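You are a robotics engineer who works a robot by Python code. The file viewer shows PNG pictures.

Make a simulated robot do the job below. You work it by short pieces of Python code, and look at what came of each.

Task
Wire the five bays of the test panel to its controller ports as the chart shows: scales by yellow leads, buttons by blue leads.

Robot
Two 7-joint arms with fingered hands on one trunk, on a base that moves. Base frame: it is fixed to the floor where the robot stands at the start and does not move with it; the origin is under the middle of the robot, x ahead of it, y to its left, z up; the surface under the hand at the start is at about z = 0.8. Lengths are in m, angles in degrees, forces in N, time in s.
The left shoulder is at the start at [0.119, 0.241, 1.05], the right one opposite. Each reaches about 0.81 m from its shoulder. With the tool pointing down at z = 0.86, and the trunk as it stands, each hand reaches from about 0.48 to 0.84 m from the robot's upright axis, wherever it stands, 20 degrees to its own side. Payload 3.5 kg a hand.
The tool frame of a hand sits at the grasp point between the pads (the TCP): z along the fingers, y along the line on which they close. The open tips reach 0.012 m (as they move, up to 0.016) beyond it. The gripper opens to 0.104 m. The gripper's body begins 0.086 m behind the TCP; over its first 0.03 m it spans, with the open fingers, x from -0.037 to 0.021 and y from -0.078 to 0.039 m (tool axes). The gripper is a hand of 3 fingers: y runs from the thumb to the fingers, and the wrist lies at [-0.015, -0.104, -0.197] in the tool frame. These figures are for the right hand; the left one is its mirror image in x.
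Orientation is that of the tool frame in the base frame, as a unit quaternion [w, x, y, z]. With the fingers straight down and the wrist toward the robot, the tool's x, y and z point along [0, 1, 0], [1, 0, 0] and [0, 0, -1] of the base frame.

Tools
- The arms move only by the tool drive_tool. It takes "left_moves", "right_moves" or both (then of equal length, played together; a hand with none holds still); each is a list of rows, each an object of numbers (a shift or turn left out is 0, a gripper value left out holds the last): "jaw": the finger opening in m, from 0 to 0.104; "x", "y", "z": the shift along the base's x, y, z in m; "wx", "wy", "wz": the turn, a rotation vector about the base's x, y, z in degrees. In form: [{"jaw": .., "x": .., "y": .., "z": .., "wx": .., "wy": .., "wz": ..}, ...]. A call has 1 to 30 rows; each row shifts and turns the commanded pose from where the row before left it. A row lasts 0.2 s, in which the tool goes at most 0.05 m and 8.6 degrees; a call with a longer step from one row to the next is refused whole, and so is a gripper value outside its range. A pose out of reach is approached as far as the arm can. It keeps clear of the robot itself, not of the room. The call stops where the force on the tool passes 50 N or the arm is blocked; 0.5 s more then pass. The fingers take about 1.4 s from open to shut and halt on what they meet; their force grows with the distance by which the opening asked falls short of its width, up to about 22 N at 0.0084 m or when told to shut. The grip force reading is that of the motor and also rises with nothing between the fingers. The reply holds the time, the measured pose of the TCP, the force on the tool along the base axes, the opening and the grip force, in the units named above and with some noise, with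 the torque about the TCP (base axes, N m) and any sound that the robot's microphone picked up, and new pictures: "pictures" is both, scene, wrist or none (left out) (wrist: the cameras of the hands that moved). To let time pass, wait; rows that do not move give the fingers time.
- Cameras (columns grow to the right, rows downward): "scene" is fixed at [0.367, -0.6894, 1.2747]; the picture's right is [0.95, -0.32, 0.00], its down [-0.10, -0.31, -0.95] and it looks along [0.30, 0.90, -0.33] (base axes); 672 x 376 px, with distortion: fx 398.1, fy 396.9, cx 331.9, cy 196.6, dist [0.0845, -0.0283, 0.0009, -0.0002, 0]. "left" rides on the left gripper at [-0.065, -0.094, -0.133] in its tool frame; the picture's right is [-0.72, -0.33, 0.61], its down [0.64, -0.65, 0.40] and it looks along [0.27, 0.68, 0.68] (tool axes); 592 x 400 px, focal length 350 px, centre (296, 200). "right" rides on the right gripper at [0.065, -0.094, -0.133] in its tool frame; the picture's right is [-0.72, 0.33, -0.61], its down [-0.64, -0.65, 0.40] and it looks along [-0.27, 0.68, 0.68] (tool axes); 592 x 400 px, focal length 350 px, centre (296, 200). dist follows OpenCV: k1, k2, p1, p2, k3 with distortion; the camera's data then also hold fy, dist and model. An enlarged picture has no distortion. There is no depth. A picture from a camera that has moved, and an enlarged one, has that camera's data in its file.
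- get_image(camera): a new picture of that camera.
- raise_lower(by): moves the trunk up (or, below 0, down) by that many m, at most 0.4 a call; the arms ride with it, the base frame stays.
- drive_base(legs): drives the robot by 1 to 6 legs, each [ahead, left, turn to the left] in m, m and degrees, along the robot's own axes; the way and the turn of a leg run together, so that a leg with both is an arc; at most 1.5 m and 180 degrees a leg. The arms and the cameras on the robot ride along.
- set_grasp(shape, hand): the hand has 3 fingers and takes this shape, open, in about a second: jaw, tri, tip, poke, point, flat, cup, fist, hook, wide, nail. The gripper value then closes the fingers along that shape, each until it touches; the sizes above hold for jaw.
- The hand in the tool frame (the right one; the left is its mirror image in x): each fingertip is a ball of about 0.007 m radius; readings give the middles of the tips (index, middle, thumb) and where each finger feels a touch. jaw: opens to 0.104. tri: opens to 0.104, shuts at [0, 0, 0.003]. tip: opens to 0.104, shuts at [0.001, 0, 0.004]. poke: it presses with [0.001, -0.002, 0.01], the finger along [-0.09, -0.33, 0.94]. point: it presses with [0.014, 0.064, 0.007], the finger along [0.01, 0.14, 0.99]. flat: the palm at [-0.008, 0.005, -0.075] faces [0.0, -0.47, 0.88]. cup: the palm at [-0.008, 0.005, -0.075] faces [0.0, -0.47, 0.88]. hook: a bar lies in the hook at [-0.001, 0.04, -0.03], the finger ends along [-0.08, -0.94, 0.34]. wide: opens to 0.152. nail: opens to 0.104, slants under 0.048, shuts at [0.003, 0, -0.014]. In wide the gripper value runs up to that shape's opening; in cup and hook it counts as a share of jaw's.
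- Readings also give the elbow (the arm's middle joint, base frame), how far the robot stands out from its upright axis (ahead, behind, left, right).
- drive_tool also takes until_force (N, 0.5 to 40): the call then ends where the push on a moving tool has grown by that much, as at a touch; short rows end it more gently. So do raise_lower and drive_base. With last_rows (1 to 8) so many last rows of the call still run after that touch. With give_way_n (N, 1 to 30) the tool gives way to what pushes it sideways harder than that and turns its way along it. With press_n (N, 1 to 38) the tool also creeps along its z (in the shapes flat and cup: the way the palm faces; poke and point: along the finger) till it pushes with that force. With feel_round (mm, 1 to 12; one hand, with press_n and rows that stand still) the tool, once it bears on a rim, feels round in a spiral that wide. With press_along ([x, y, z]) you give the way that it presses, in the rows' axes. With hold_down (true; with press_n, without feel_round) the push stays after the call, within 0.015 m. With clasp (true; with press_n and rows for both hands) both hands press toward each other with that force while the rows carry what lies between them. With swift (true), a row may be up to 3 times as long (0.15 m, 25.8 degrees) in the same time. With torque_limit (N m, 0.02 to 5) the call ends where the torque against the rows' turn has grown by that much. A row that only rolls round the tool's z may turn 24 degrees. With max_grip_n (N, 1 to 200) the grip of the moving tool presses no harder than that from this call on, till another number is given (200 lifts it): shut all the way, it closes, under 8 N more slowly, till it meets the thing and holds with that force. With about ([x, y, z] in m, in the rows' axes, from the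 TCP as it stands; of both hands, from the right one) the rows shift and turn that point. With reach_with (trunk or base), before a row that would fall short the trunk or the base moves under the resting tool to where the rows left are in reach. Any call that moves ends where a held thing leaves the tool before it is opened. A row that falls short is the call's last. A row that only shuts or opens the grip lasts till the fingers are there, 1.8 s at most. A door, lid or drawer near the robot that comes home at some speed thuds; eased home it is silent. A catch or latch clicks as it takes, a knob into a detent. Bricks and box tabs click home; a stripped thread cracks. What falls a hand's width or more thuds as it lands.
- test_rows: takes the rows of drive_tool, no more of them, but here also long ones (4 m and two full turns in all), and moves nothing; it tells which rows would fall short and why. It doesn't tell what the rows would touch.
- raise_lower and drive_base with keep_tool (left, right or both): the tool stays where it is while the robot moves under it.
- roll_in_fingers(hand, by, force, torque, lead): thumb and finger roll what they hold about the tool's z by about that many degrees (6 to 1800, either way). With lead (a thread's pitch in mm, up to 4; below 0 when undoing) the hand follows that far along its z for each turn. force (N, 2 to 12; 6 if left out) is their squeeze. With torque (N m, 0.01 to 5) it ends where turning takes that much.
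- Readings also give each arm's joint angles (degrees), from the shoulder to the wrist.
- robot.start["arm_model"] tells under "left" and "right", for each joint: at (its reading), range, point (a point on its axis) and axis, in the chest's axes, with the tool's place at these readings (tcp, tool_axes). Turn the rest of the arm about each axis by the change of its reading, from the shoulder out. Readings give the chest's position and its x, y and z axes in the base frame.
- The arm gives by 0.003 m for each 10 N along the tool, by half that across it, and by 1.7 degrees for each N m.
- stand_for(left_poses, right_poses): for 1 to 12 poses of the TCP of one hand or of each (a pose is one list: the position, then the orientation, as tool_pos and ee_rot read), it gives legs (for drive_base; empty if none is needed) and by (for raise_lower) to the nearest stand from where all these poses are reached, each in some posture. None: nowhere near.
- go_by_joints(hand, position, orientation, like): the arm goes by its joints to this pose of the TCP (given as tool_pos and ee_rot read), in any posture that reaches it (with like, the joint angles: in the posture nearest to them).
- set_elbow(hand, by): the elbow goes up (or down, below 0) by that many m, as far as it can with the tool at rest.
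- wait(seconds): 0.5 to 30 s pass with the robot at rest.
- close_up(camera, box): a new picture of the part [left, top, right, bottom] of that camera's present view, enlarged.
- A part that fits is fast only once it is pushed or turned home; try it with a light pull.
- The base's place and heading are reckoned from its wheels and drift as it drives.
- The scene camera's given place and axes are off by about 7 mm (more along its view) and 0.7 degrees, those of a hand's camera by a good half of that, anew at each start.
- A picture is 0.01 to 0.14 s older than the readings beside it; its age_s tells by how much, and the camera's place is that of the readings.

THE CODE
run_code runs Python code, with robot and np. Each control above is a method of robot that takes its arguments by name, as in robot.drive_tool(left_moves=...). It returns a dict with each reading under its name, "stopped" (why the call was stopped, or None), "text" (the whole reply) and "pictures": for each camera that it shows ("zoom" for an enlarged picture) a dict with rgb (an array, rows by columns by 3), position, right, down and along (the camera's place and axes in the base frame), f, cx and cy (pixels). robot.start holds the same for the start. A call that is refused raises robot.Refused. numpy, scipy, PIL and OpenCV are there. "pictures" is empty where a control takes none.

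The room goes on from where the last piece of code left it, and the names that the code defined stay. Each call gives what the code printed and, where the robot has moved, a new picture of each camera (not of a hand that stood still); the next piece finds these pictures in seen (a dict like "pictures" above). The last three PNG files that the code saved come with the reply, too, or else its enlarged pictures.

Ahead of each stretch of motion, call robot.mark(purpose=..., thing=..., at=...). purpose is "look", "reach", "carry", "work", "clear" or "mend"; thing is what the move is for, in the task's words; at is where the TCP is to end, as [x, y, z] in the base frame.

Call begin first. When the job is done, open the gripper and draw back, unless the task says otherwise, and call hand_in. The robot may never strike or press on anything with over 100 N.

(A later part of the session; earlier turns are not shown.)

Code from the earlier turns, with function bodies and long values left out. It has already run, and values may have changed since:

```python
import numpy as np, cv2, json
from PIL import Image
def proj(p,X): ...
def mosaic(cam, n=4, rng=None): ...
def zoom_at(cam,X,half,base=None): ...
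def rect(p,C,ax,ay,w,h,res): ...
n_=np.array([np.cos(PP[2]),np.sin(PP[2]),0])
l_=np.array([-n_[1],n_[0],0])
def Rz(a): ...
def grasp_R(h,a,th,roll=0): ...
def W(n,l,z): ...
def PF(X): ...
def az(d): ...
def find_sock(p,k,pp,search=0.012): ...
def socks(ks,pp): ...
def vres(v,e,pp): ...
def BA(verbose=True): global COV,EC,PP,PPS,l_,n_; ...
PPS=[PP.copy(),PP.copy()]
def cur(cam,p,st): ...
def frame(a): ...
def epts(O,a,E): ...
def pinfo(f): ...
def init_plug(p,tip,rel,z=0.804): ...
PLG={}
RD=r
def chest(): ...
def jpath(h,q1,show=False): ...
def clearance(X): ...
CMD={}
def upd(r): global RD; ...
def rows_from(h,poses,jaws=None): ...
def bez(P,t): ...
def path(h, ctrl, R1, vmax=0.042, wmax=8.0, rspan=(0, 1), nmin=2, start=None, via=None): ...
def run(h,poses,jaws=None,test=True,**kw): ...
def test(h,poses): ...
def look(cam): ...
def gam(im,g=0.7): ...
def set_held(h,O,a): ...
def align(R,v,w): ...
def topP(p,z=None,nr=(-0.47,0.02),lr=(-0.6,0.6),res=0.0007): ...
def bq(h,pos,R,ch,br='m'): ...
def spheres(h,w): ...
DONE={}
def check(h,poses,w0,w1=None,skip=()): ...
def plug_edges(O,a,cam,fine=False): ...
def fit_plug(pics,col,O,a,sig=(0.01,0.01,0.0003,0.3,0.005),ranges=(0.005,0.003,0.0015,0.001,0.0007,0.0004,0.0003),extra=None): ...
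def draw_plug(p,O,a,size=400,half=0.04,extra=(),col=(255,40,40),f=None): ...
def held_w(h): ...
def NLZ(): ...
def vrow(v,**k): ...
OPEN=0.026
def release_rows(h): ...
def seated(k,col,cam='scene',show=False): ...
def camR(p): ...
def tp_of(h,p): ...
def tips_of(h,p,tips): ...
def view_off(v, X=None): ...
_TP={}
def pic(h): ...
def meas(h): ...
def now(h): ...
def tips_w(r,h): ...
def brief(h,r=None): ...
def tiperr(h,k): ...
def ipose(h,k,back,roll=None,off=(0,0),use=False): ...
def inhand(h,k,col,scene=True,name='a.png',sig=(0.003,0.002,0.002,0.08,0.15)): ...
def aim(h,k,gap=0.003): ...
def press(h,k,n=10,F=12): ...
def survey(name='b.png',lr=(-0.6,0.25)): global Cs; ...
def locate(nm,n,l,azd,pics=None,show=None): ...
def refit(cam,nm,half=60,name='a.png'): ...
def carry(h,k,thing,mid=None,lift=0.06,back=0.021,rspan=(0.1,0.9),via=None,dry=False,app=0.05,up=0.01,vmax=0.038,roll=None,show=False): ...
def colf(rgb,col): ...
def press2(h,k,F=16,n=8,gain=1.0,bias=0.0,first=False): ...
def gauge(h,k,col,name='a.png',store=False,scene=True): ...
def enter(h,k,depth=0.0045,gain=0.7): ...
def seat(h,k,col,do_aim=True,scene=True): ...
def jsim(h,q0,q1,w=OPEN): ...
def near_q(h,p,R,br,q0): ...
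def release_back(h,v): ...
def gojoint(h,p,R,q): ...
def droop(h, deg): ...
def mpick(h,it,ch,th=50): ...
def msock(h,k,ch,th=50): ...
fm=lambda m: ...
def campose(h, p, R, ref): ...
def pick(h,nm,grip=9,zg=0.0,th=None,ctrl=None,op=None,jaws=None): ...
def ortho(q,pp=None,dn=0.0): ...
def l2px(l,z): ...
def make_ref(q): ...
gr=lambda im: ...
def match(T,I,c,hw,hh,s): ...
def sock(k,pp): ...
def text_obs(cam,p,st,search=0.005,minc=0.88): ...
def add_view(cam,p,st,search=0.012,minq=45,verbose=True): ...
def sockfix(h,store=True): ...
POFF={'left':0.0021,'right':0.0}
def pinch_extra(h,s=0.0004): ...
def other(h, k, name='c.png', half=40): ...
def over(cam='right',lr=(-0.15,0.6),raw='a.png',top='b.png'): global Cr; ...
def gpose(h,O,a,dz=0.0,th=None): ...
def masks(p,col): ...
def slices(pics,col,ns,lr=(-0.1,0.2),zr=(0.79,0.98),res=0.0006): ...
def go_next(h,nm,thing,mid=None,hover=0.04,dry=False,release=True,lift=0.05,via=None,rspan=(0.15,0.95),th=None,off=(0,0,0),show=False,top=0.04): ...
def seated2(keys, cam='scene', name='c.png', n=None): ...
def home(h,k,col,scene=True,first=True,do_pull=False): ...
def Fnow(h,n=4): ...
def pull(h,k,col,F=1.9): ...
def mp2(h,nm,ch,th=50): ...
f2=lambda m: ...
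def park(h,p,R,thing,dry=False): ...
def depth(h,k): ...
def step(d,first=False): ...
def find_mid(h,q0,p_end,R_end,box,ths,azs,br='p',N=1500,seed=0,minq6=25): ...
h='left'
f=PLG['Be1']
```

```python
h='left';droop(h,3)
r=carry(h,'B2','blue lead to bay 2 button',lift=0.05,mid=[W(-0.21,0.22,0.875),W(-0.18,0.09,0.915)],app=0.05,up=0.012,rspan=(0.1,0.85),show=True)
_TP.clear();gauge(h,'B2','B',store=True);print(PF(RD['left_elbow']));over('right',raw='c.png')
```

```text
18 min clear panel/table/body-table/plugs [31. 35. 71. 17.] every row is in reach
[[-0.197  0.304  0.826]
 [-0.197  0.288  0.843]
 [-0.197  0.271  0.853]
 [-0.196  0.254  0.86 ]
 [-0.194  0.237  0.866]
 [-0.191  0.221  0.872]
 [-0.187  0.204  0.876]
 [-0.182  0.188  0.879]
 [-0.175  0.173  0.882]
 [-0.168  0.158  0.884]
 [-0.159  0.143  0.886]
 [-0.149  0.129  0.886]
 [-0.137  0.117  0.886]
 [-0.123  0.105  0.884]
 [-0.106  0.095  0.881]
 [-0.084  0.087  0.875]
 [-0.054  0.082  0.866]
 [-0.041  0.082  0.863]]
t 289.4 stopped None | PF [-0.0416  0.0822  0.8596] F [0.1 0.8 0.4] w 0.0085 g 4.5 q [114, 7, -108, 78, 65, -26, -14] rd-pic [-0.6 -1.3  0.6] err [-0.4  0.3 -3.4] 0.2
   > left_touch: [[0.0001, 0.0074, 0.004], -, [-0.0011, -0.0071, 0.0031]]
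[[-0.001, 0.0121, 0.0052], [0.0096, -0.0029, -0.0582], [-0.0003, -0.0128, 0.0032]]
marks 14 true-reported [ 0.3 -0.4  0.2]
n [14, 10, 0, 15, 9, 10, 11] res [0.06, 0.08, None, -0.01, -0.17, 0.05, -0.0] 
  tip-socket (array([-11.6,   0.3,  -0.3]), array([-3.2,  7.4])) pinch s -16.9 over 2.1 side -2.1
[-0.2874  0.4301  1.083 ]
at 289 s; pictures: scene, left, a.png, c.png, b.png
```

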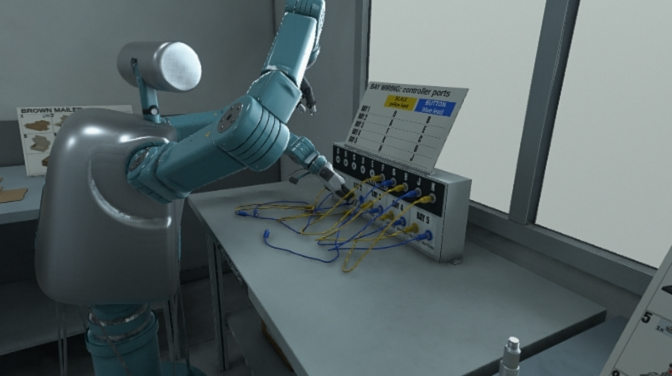

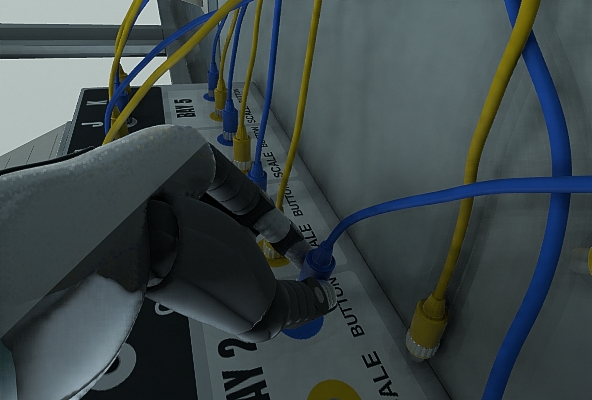

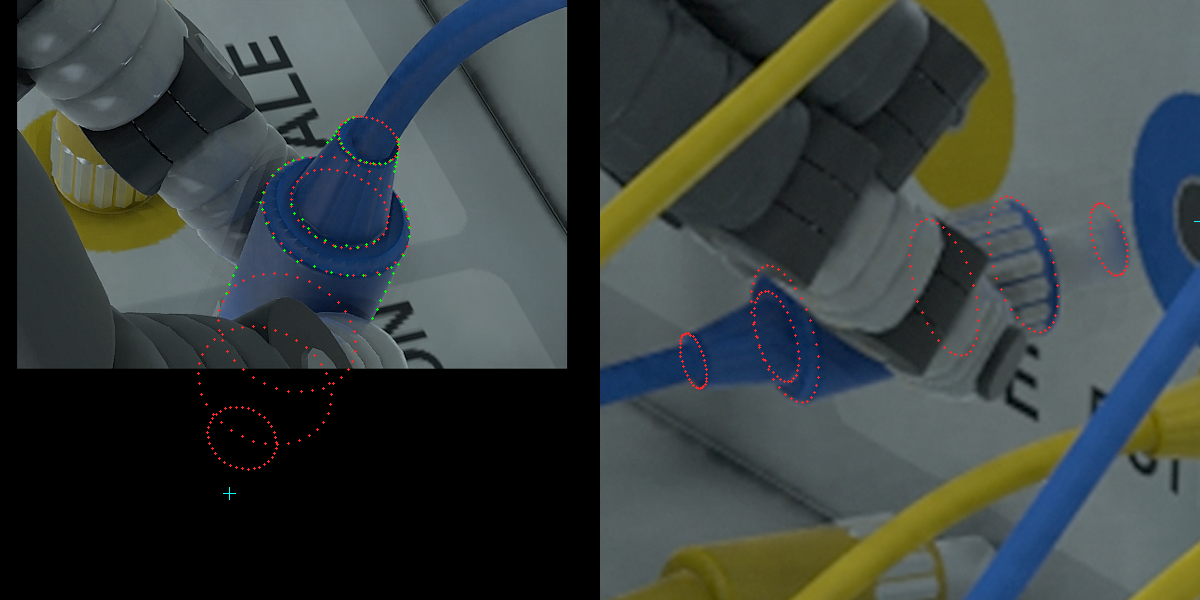

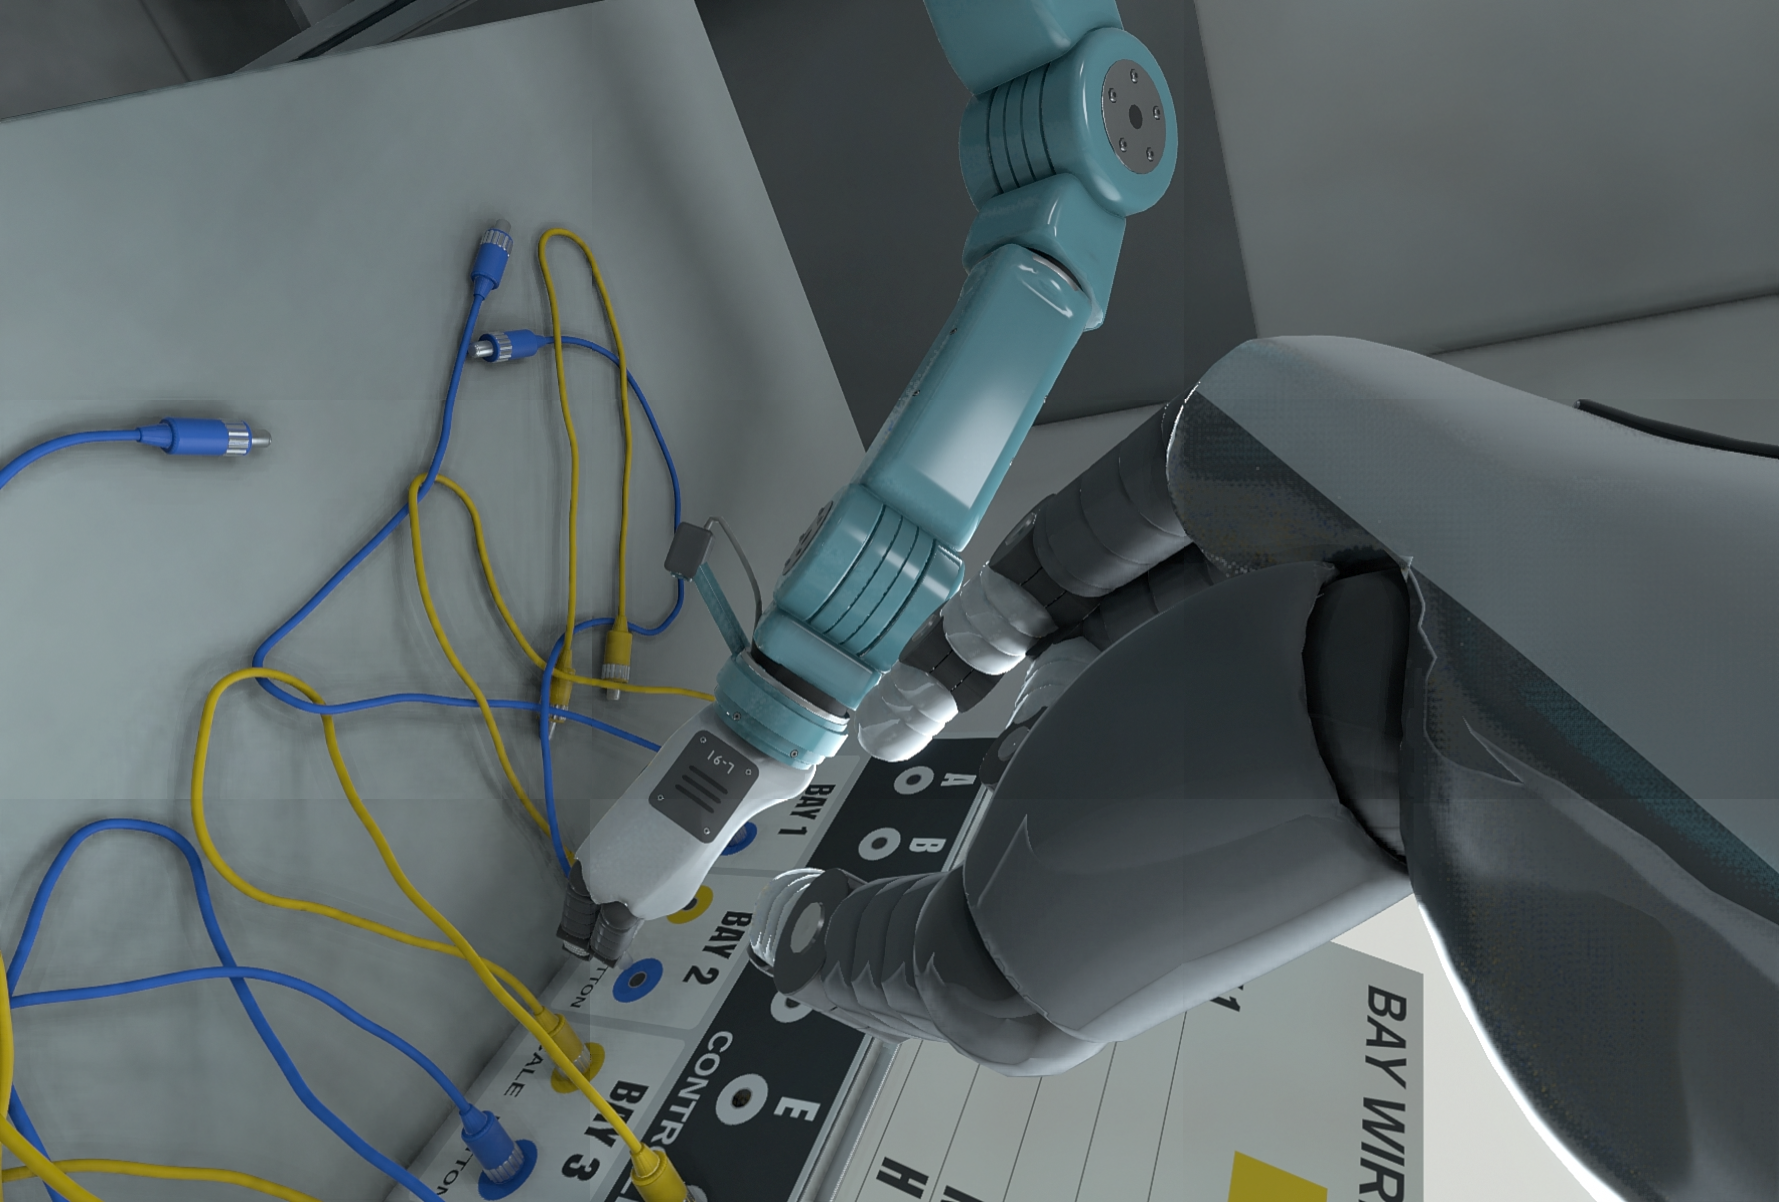

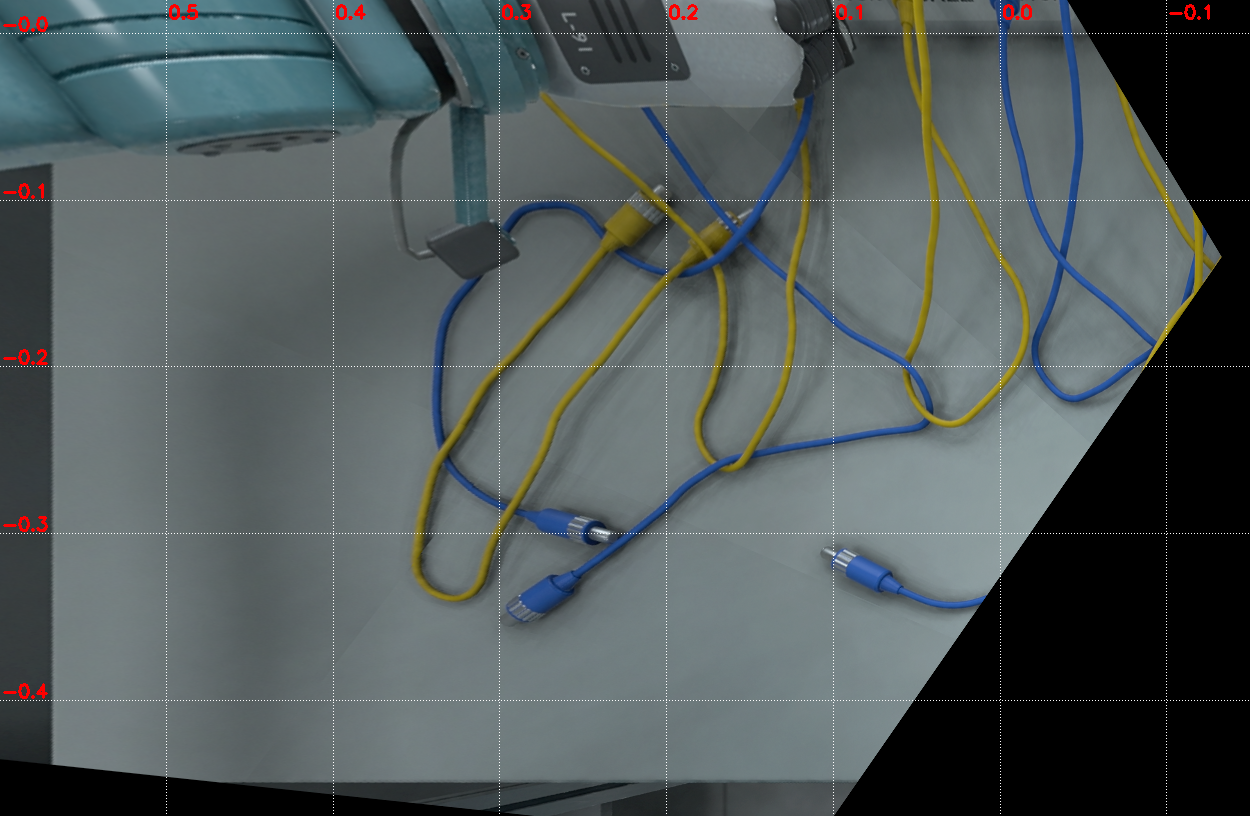

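```python
ok=seat('left','B2','B');print(ok)
if ok: DONE['B2']='Be1';pull('left','B2','B')
```

```text
t 290.9 stopped None | PF [-0.0313  0.0798  0.8629] F [-0.4  0.5 -0.9] w 0.0073 g 3.5 q [115, 3, -107, 69, 85, -30, -26] rd-pic [-1.2 -1.3  1.9] err [ 1.4 -0.4 -0.9] 0.1
   > left_touch: [[0.0003, 0.0074, 0.0056], -, [-0.0015, -0.0065, 0.0034]]
marks 16 true-reported [ 0.1 -0.3  1.3]
n [11, 10, 0, 14, 11, 11, 11] res [0.06, 0.1, None, 0.01, 0.01, 0.01, -0.01] 
  tip-socket (array([-1.4, -0.9,  1. ]), array([-1.3,  2.2])) pinch s -17.0 over 2.8 side -2.3
t 292.5 stopped None | PF [-0.0259  0.0799  0.8634] F [-3.4  0.6 -0.2] w 0.0077 g 9.0 q [114, 3, -106, 67, 87, -30, -29] rd-pic [-0.8 -0.7  0.5] 
   > left_touch: [[-0.0008, 0.0078, 0.0056], -, [-0.001, -0.0067, 0.0026]]
(array([ 3.9, -0.9,  1.6]), array([-1.3,  2.4]))
marks 17 true-reported [-0.1 -0.1  0.2]
n [11, 10, 0, 16, 11, 11, 11] res [0.06, 0.11, None, 0.0, -0.02, 0.03, -0.0] 
  tip-socket (array([2.4, 0.5, 0.3]), array([1.7, 2.1])) pinch s -16.7 over 2.4 side -2.2
t 294.3 stopped None | PF [-0.0201  0.0802  0.8644] F [-14.7   0.4  -1.2] w 0.0076 g 20.3 q [112, 2, -104, 63, 90, -32, -35] rd-pic [-0.8 -1.6 -0.5] 
   > left_touch: [[-0.001, 0.0084, 0.0041], -, [-0.0016, -0.0078, 0.0031]]
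[[-0.0018, 0.0106, 0.0036], [0.0085, -0.0031, -0.0579], [-0.0033, -0.0111, 0.0028]]
marks 18 true-reported [-0.  -1.7 -0.5]
n [11, 10, 0, 16, 10, 11, 10] res [0.07, 0.09, None, 0.01, 0.0, 0.02, -0.01] 
  tip-socket (array([6.3, 0.5, 0.2]), array([5.2, 1.4])) pinch s -16.0 over 2.2 side -2.6
t 296.2 stopped None | PF [-0.0161  0.0807  0.8638] F [-18.   -0.5  -0.8] w 0.0077 g 19.8 q [112, 2, -103, 61, 92, -32, -38] rd-pic [-0.1 -1.4  1.2] 
   > left_touch: [[-0.0013, 0.0074, 0.0042], -, [-0.0021, -0.0065, 0.0034]]
   > heard: snap
[[-0.0022, 0.0107, 0.0041], [0.0085, -0.0031, -0.0579], [-0.0028, -0.0108, 0.0029]]
marks 19 true-reported [ 0.4 -0.4  0.4]
n [14, 10, 0, 16, 11, 9, 10] res [0.04, 0.09, None, -0.0, 0.0, 0.03, -0.02] 
  tip-socket (array([10.9,  0.1,  0.2]), array([0.6, 0.5])) pinch s -16.0 over 1.9 side -2.4
True
pull: back 9.0 mm, mean force [-2.8 -2.2 -1.5] []
marks 19 true-reported [-0.1 -0.1 -0.5]
n [11, 10, 0, 16, 11, 11, 10] res [0.05, 0.09, None, 0.01, 0.0, 0.02, -0.02] 
  tip-socket (array([10.7,  0.3,  0.2]), array([0.3, 0.4])) pinch s -16.7 over 2.2 side -2.3
at 297 s; pictures: scene, left, b.png, c.png, a.png
```

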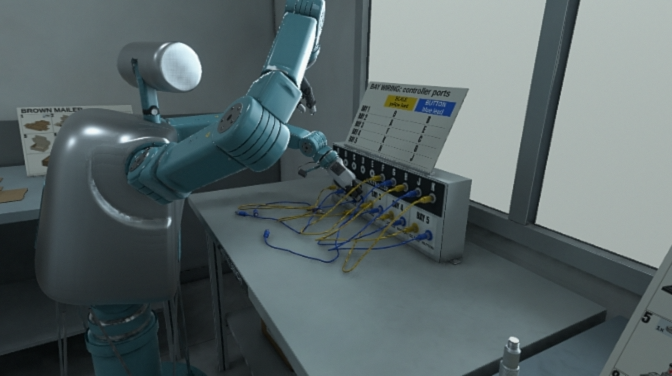

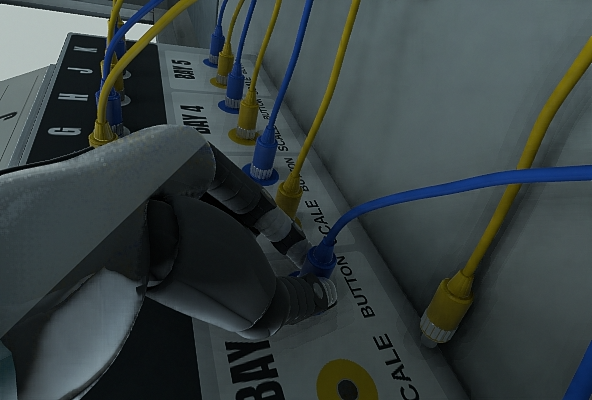

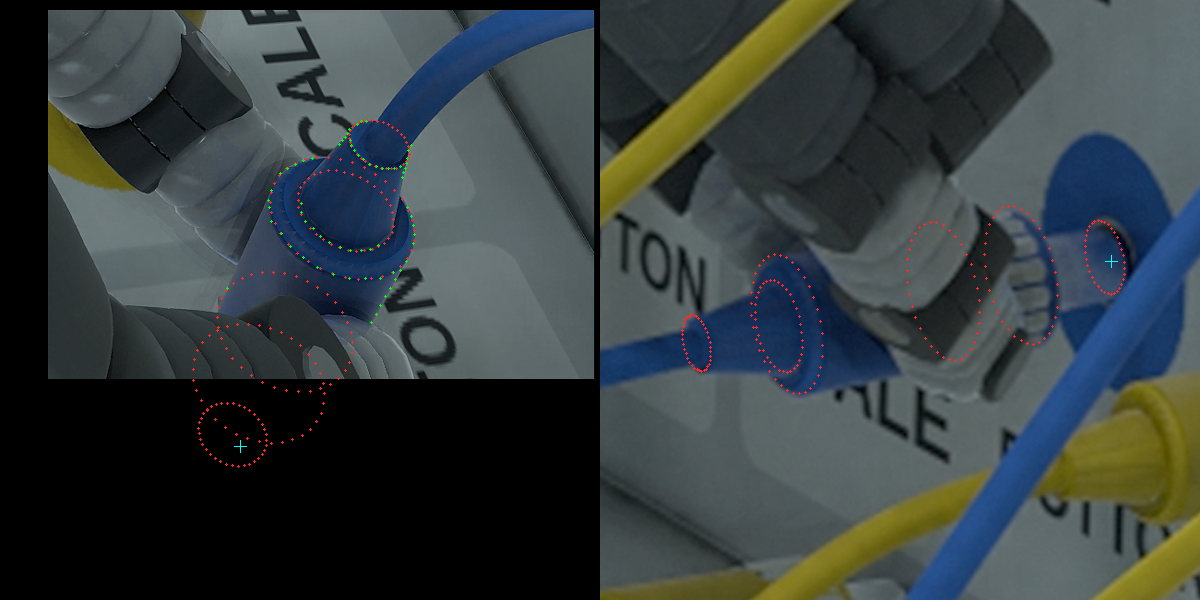

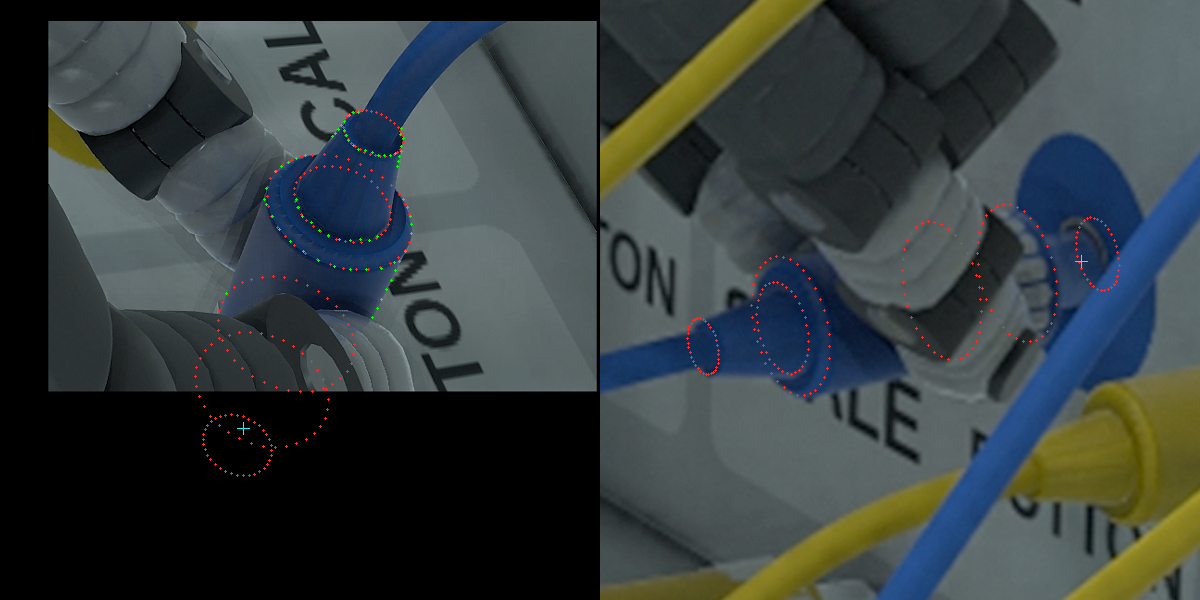

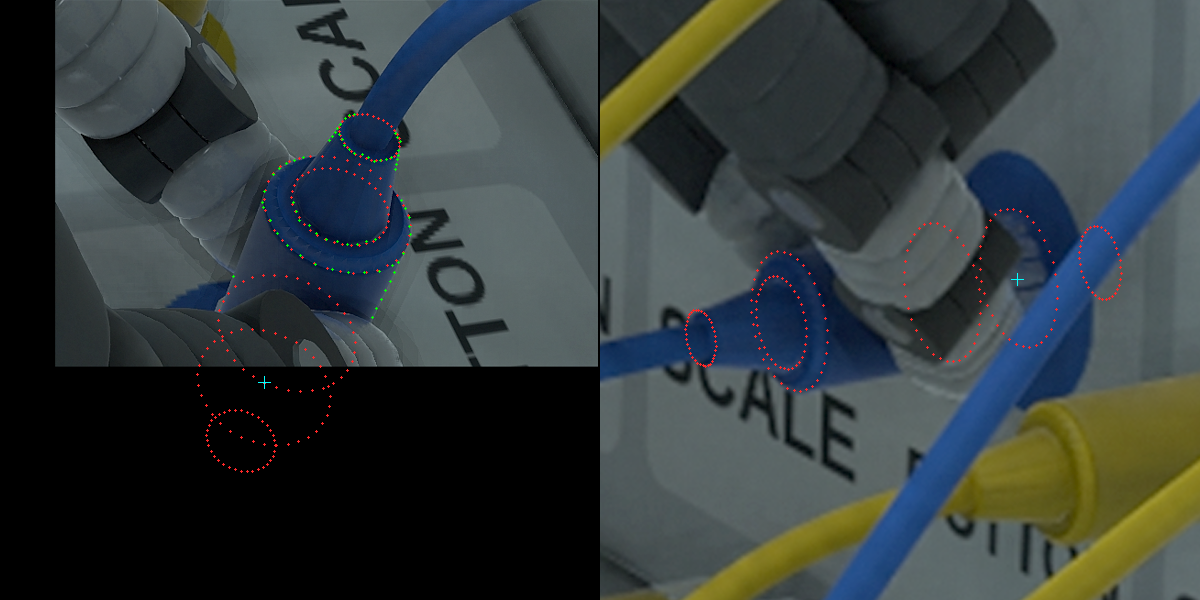

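```python
def pull(h,k,col,F=1.9,kk=1750):
    Fn=np.dot(RD.get(h+'_mean force',RD[h+'_force']),n_) if False else np.dot(RD[h+'_force'],n_)
    for i in range(2):
        d=np.clip((F-Fn)/kk,0.0005,0.012);v=-d*n_+0.15*d*l_*(-1 if h=='left' else 1)
        r=upd(robot.drive_tool(**{h+'_moves':([vrow(0.45*v),vrow(0.35*v),vrow(0.2*v)] if d>0.003 else [vrow(v)])+[dict(),dict()]}));CMD.pop(h,None)
        Fm=np.array(r[h+'_mean force'])@NLZ();print('pull: back %.1f mm, mean force'%(d*1e3),Fm.round(1),[x for x in r['text'].split('\n') if 'heard' in x]);Fn=Fm[0];kk=2100
        if Fn>0.7: break
    _TP.clear();return gauge(h,k,col)
pull('left','B2','B',kk=2000)
Mr=mosaic('right',6,(0,0,300,400));Cr=cur('right',Mr,len(PPS)-1)
Image.fromarray(topP(Cr,nr=(-0.38,0.02),lr=(0.0,0.42),res=0.0003)).save('b.png')
c=proj(Cr,W(-0.13,0.2,0.81)).astype(int);Image.fromarray(cv2.resize(gam(Mr['rgb'][c[1]-400:c[1]+400,c[0]-450:c[0]+450],0.7),None,fx=1.6,fy=1.6,interpolation=cv2.INTER_CUBIC)).save('c.png')
z=zoom_at('scene',W(-0.15,0.2,0.81),60);Image.fromarray(cv2.resize(gam(z['rgb'],0.7),None,fx=2,fy=2,interpolation=cv2.INTER_CUBIC)).save('a.png')
```

```text
pull: back 1.9 mm, mean force [ 1.2 -1.3 -0.9] []
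marks 18 true-reported [-1.  -0.5  0.5]
n [10, 10, 0, 16, 11, 11, 10] res [0.02, 0.09, None, -0.01, -0.02, 0.08, 0.0] 
  tip-socket (array([11.2, -0.2, -0.3]), array([-0.1,  0.4])) pinch s -16.5 over 3.4 side -1.9
at 298 s; pictures: scene, b.png, c.png, a.png
```

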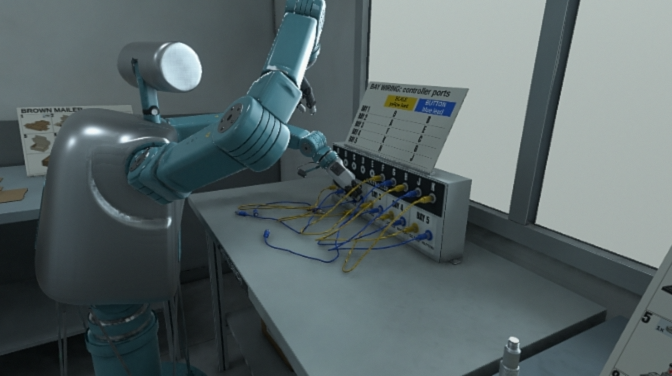

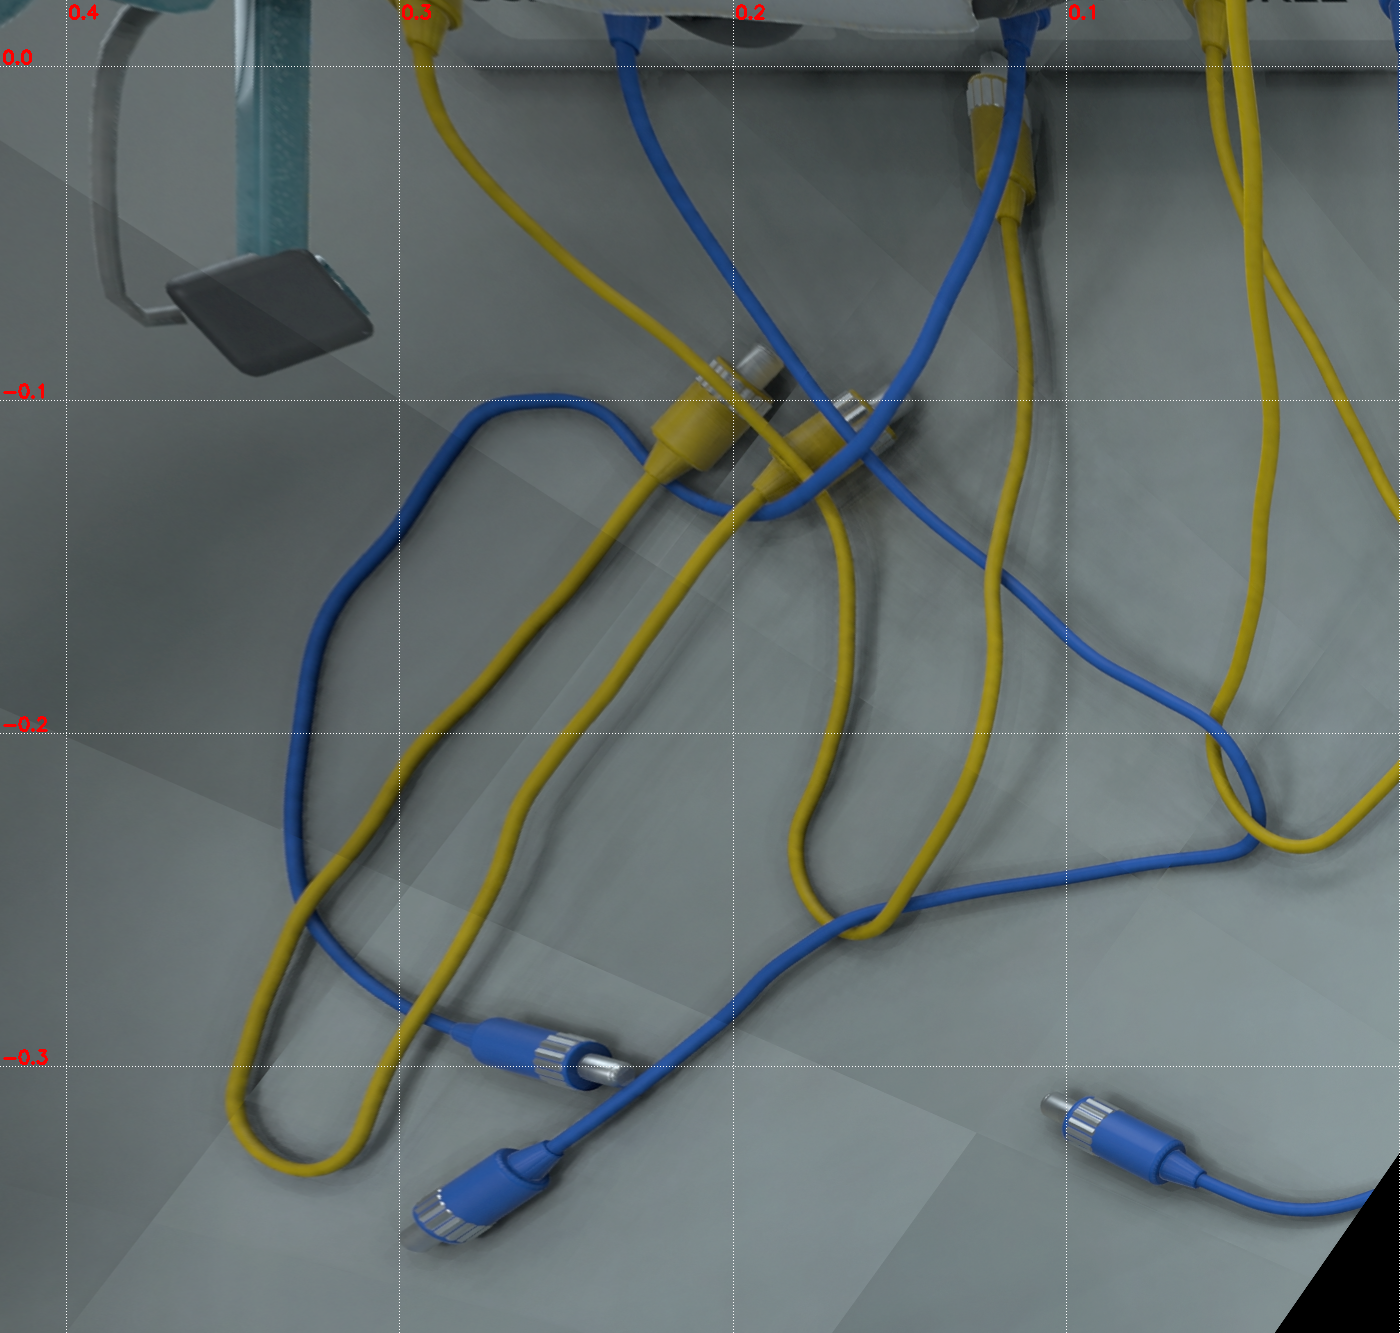

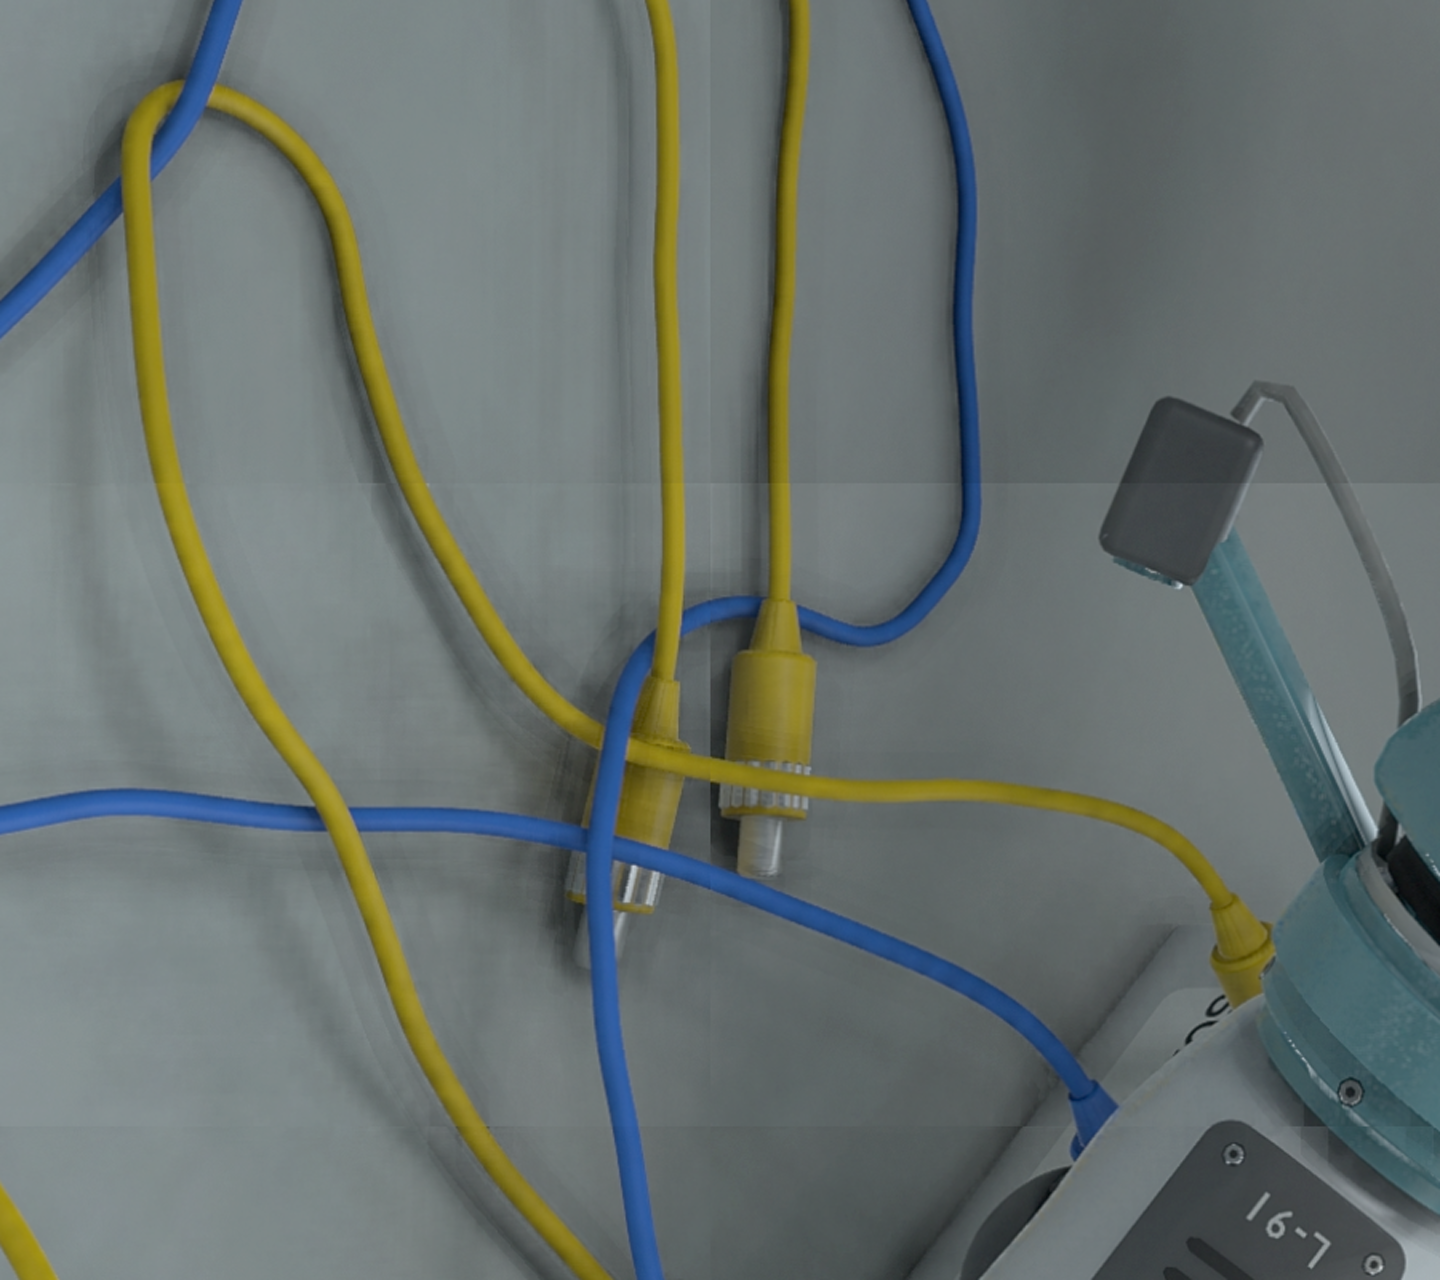

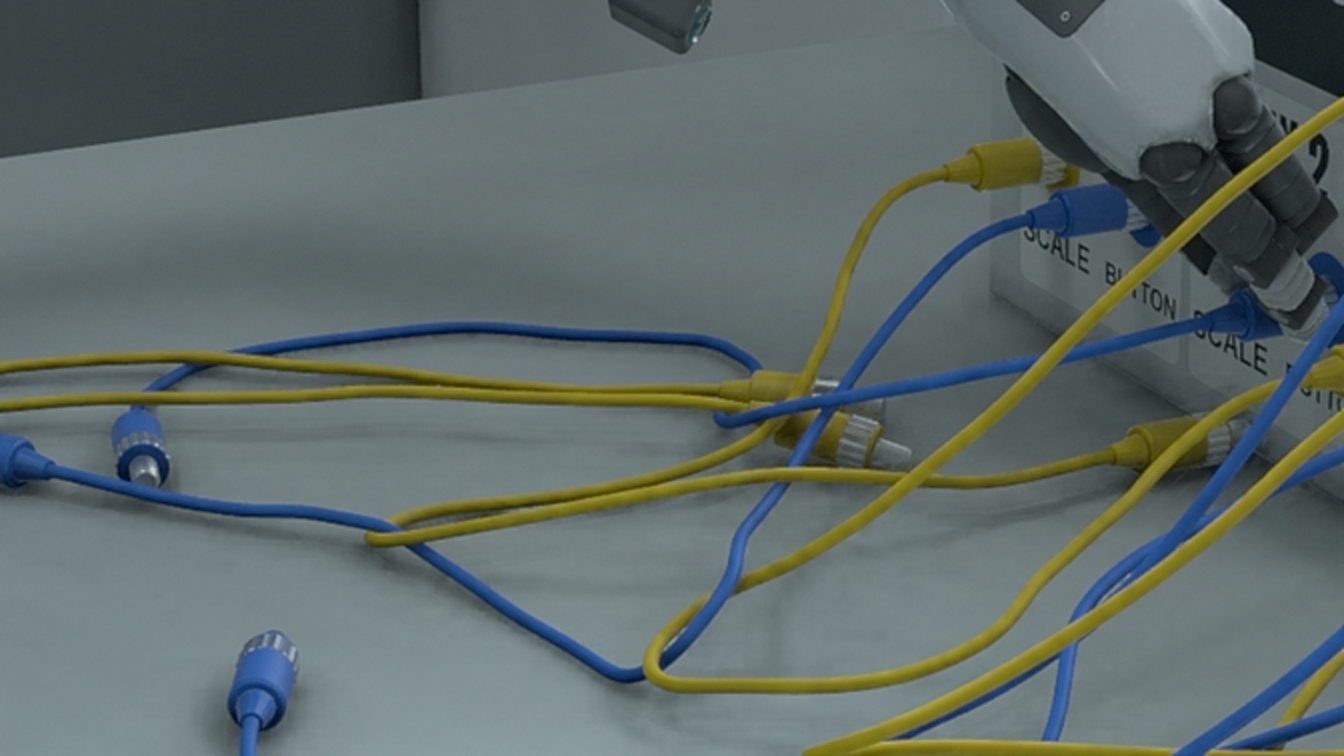

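```python
Cs=cur('scene',mosaic('scene',6,(200,170,400,260)),0)
def ridge(p,col):
    m=(np.clip(cv2.GaussianBlur(colf(p['rgb'],col),(0,0),0.8),0,1)>0.5).astype(np.uint8);return m
def top2(pa,pb,col,zs,nr,lr,res=0.0004):
    out=[];A,B=dict(pa,rgb=ridge(pa,col)*255),dict(pb,rgb=ridge(pb,col)*255)
    for z in zs:
        ch=[rect(m,W(np.mean(nr),np.mean(lr),z),-l_,n_,lr[1]-lr[0],nr[1]-nr[0],res) for m in(A,B)];im=np.ascontiguousarray(np.stack([ch[0],ch[1],ch[1]],-1))
        for x in np.arange(np.ceil(nr[0]*20)/20,nr[1],0.05):
            r=int((nr[1]-x)/res);im[min(r,im.shape[0]-1),::4]=160;cv2.putText(im,'%.2f'%x,(2,r-2),0,0.4,(255,255,0),1)
        for y in np.arange(np.ceil(lr[0]*20)/20,lr[1],0.05):
            c=min(im.shape[1]-1,int((lr[1]-y)/res));im[::4,c]=160;cv2.putText(im,'%.2f'%y,(c+2,12),0,0.4,(255,255,0),1)
        cv2.putText(im,'z %.3f'%z,(40,40),0,0.6,(255,255,0),2);im[:,-1]=255;out.append(im)
    return np.hstack(out)
Image.fromarray(top2(Cr,Cs,'Y',[0.80,0.806,0.812,0.818,0.824],(-0.37,-0.1),(0.24,0.38))).save('a.png')
```

```text
at 298 s; pictures: a.png
```

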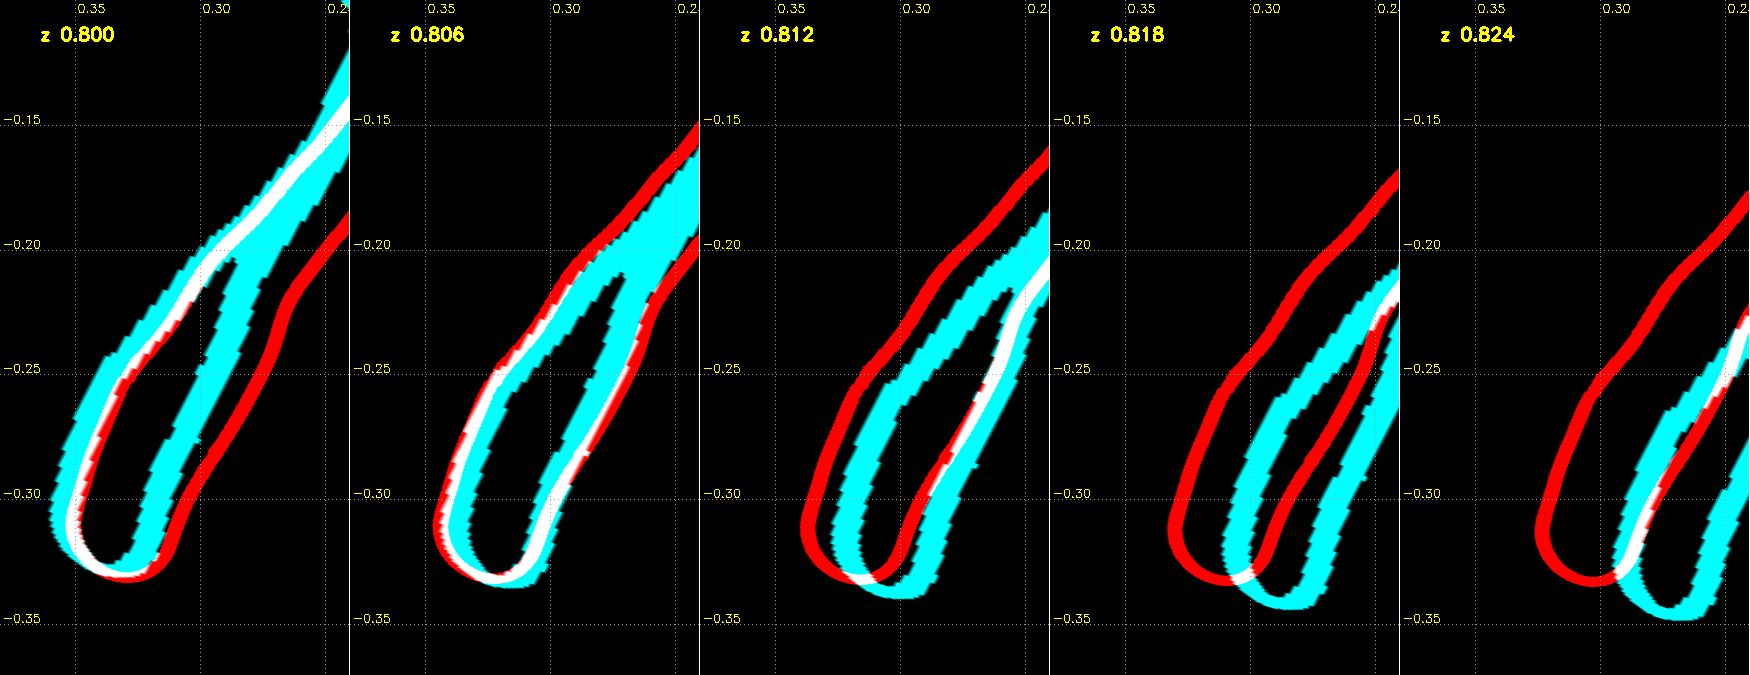

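```python
h='left';AP=W(-0.331,0.321,0.804)
def cpose(X,a,th,dz=0.0,zc=0.8065):
    R=grasp_R(h,az(a),th);M=np.array([X[0],X[1],zc+dz]);return M-R@np.array([0,-0.001+0.7*POFF[h],0.0036]),R
for th in(10,25,40):
  for a in(-90,-100):
    print(th,a,[bq(h,*cpose(X,a+da,th,dz),chest(),'m')[:2] for X,da,dz in[(AP,0,0),(W(-0.39,0.44,0),-15,0.015)]])
```

```text
10 -90 [(32, [116, 38, -111, 112, 131, -80, -120]), (15, [119, 61, -110, 128, 123, -96, -133])]
10 -100 [(31, [120, 33, -115, 110, 133, -82, -129]), (15, [118, 58, -109, 129, 121, -100, -138])]
25 -90 [(30, [99, 49, -91, 113, 127, -84, -128]), (20, [119, 67, -113, 123, 128, -95, -151])]
25 -100 [(31, [110, 44, -105, 110, 132, -84, -140]), (16, [117, 63, -111, 123, 127, -99, -155])]
40 -90 [(30, [86, 56, -80, 112, 129, -83, -142]), (11, [86, 73, -79, 117, 130, -103, -161])]
40 -100 [(24, [89, 51, -82, 108, 130, -91, -148]), (6, [91, 68, -84, 116, 129, -107, -165])]
at 298 s; pictures: none, as the robot has not moved
```

```python
p1,R1=cpose(AP,-92,20,0.035);p0,Ra=meas(h)
c=lambda p0:[p0-0.035*n_+[0,0,0.06],W(-0.2,0.22,0.96),p1+[0,0,0.05],p1]
ps=path(h,c(p0),R1,rspan=(0.15,0.92));t=test(h,ps+[cpose(AP,-92,20),cpose(W(-0.39,0.44,0),-105,20,0.015)]).split('\n')[0];print(len(ps),check(h,ps[1:],OPEN),t)
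assert 'every row' in t
robot.mark(purpose='clear',thing='blue plug in bay 2 button',at=ps[2][0].tolist())
r=upd(robot.drive_tool(left_moves=[dict(jaw=OPEN)]));print(r['left_grip_width'],r['stopped'],r.get('left_touch'))
robot.mark(purpose='mend',thing='yellow lead caught under the bay 1 cords',at=cpose(AP,-92,20)[0].tolist())
p0,Ra=meas(h);ps=path(h,c(p0),R1,rspan=(0.15,0.92));r=run(h,ps,[None]*6+[0.018]+[None]*(len(ps)-7));print(PF(RD['left_elbow']))
Mr=mosaic('right',6,(0,0,300,400));Cr=cur('right',Mr,len(PPS)-1);Image.fromarray(topP(Cr,nr=(-0.42,0.02),lr=(0.0,0.5),res=0.0004)).save('b.png')
Cl=cur('left',mosaic('left',3),len(PPS)-1);Image.fromarray(gam(Cl['rgb'],0.7)).save('c.png')
Image.fromarray(top2(Cr,Cl,'Y',[0.799,0.802,0.805,0.808],(-0.36,-0.26),(0.28,0.38),res=0.00025)).save('a.png')
```

```text
18 min clear panel/table/body-table/plugs [ 46.  36. 111.  21.] every row is in reach
0.0265 None None
t 304.0 stopped None | PF [-0.3325  0.3239  0.8447] F [ 0.1 -0.1 -0.8] w 0.0191 g 0.1 q [104, 46, -90, 114, 129, -90, -122] rd-pic [ 0.3 -0.3  1. ] err [-2.   1.7 -0.2] 0.2
[-0.362   0.6172  1.0395]
at 304 s; pictures: scene, left, b.png, c.png, a.png
```

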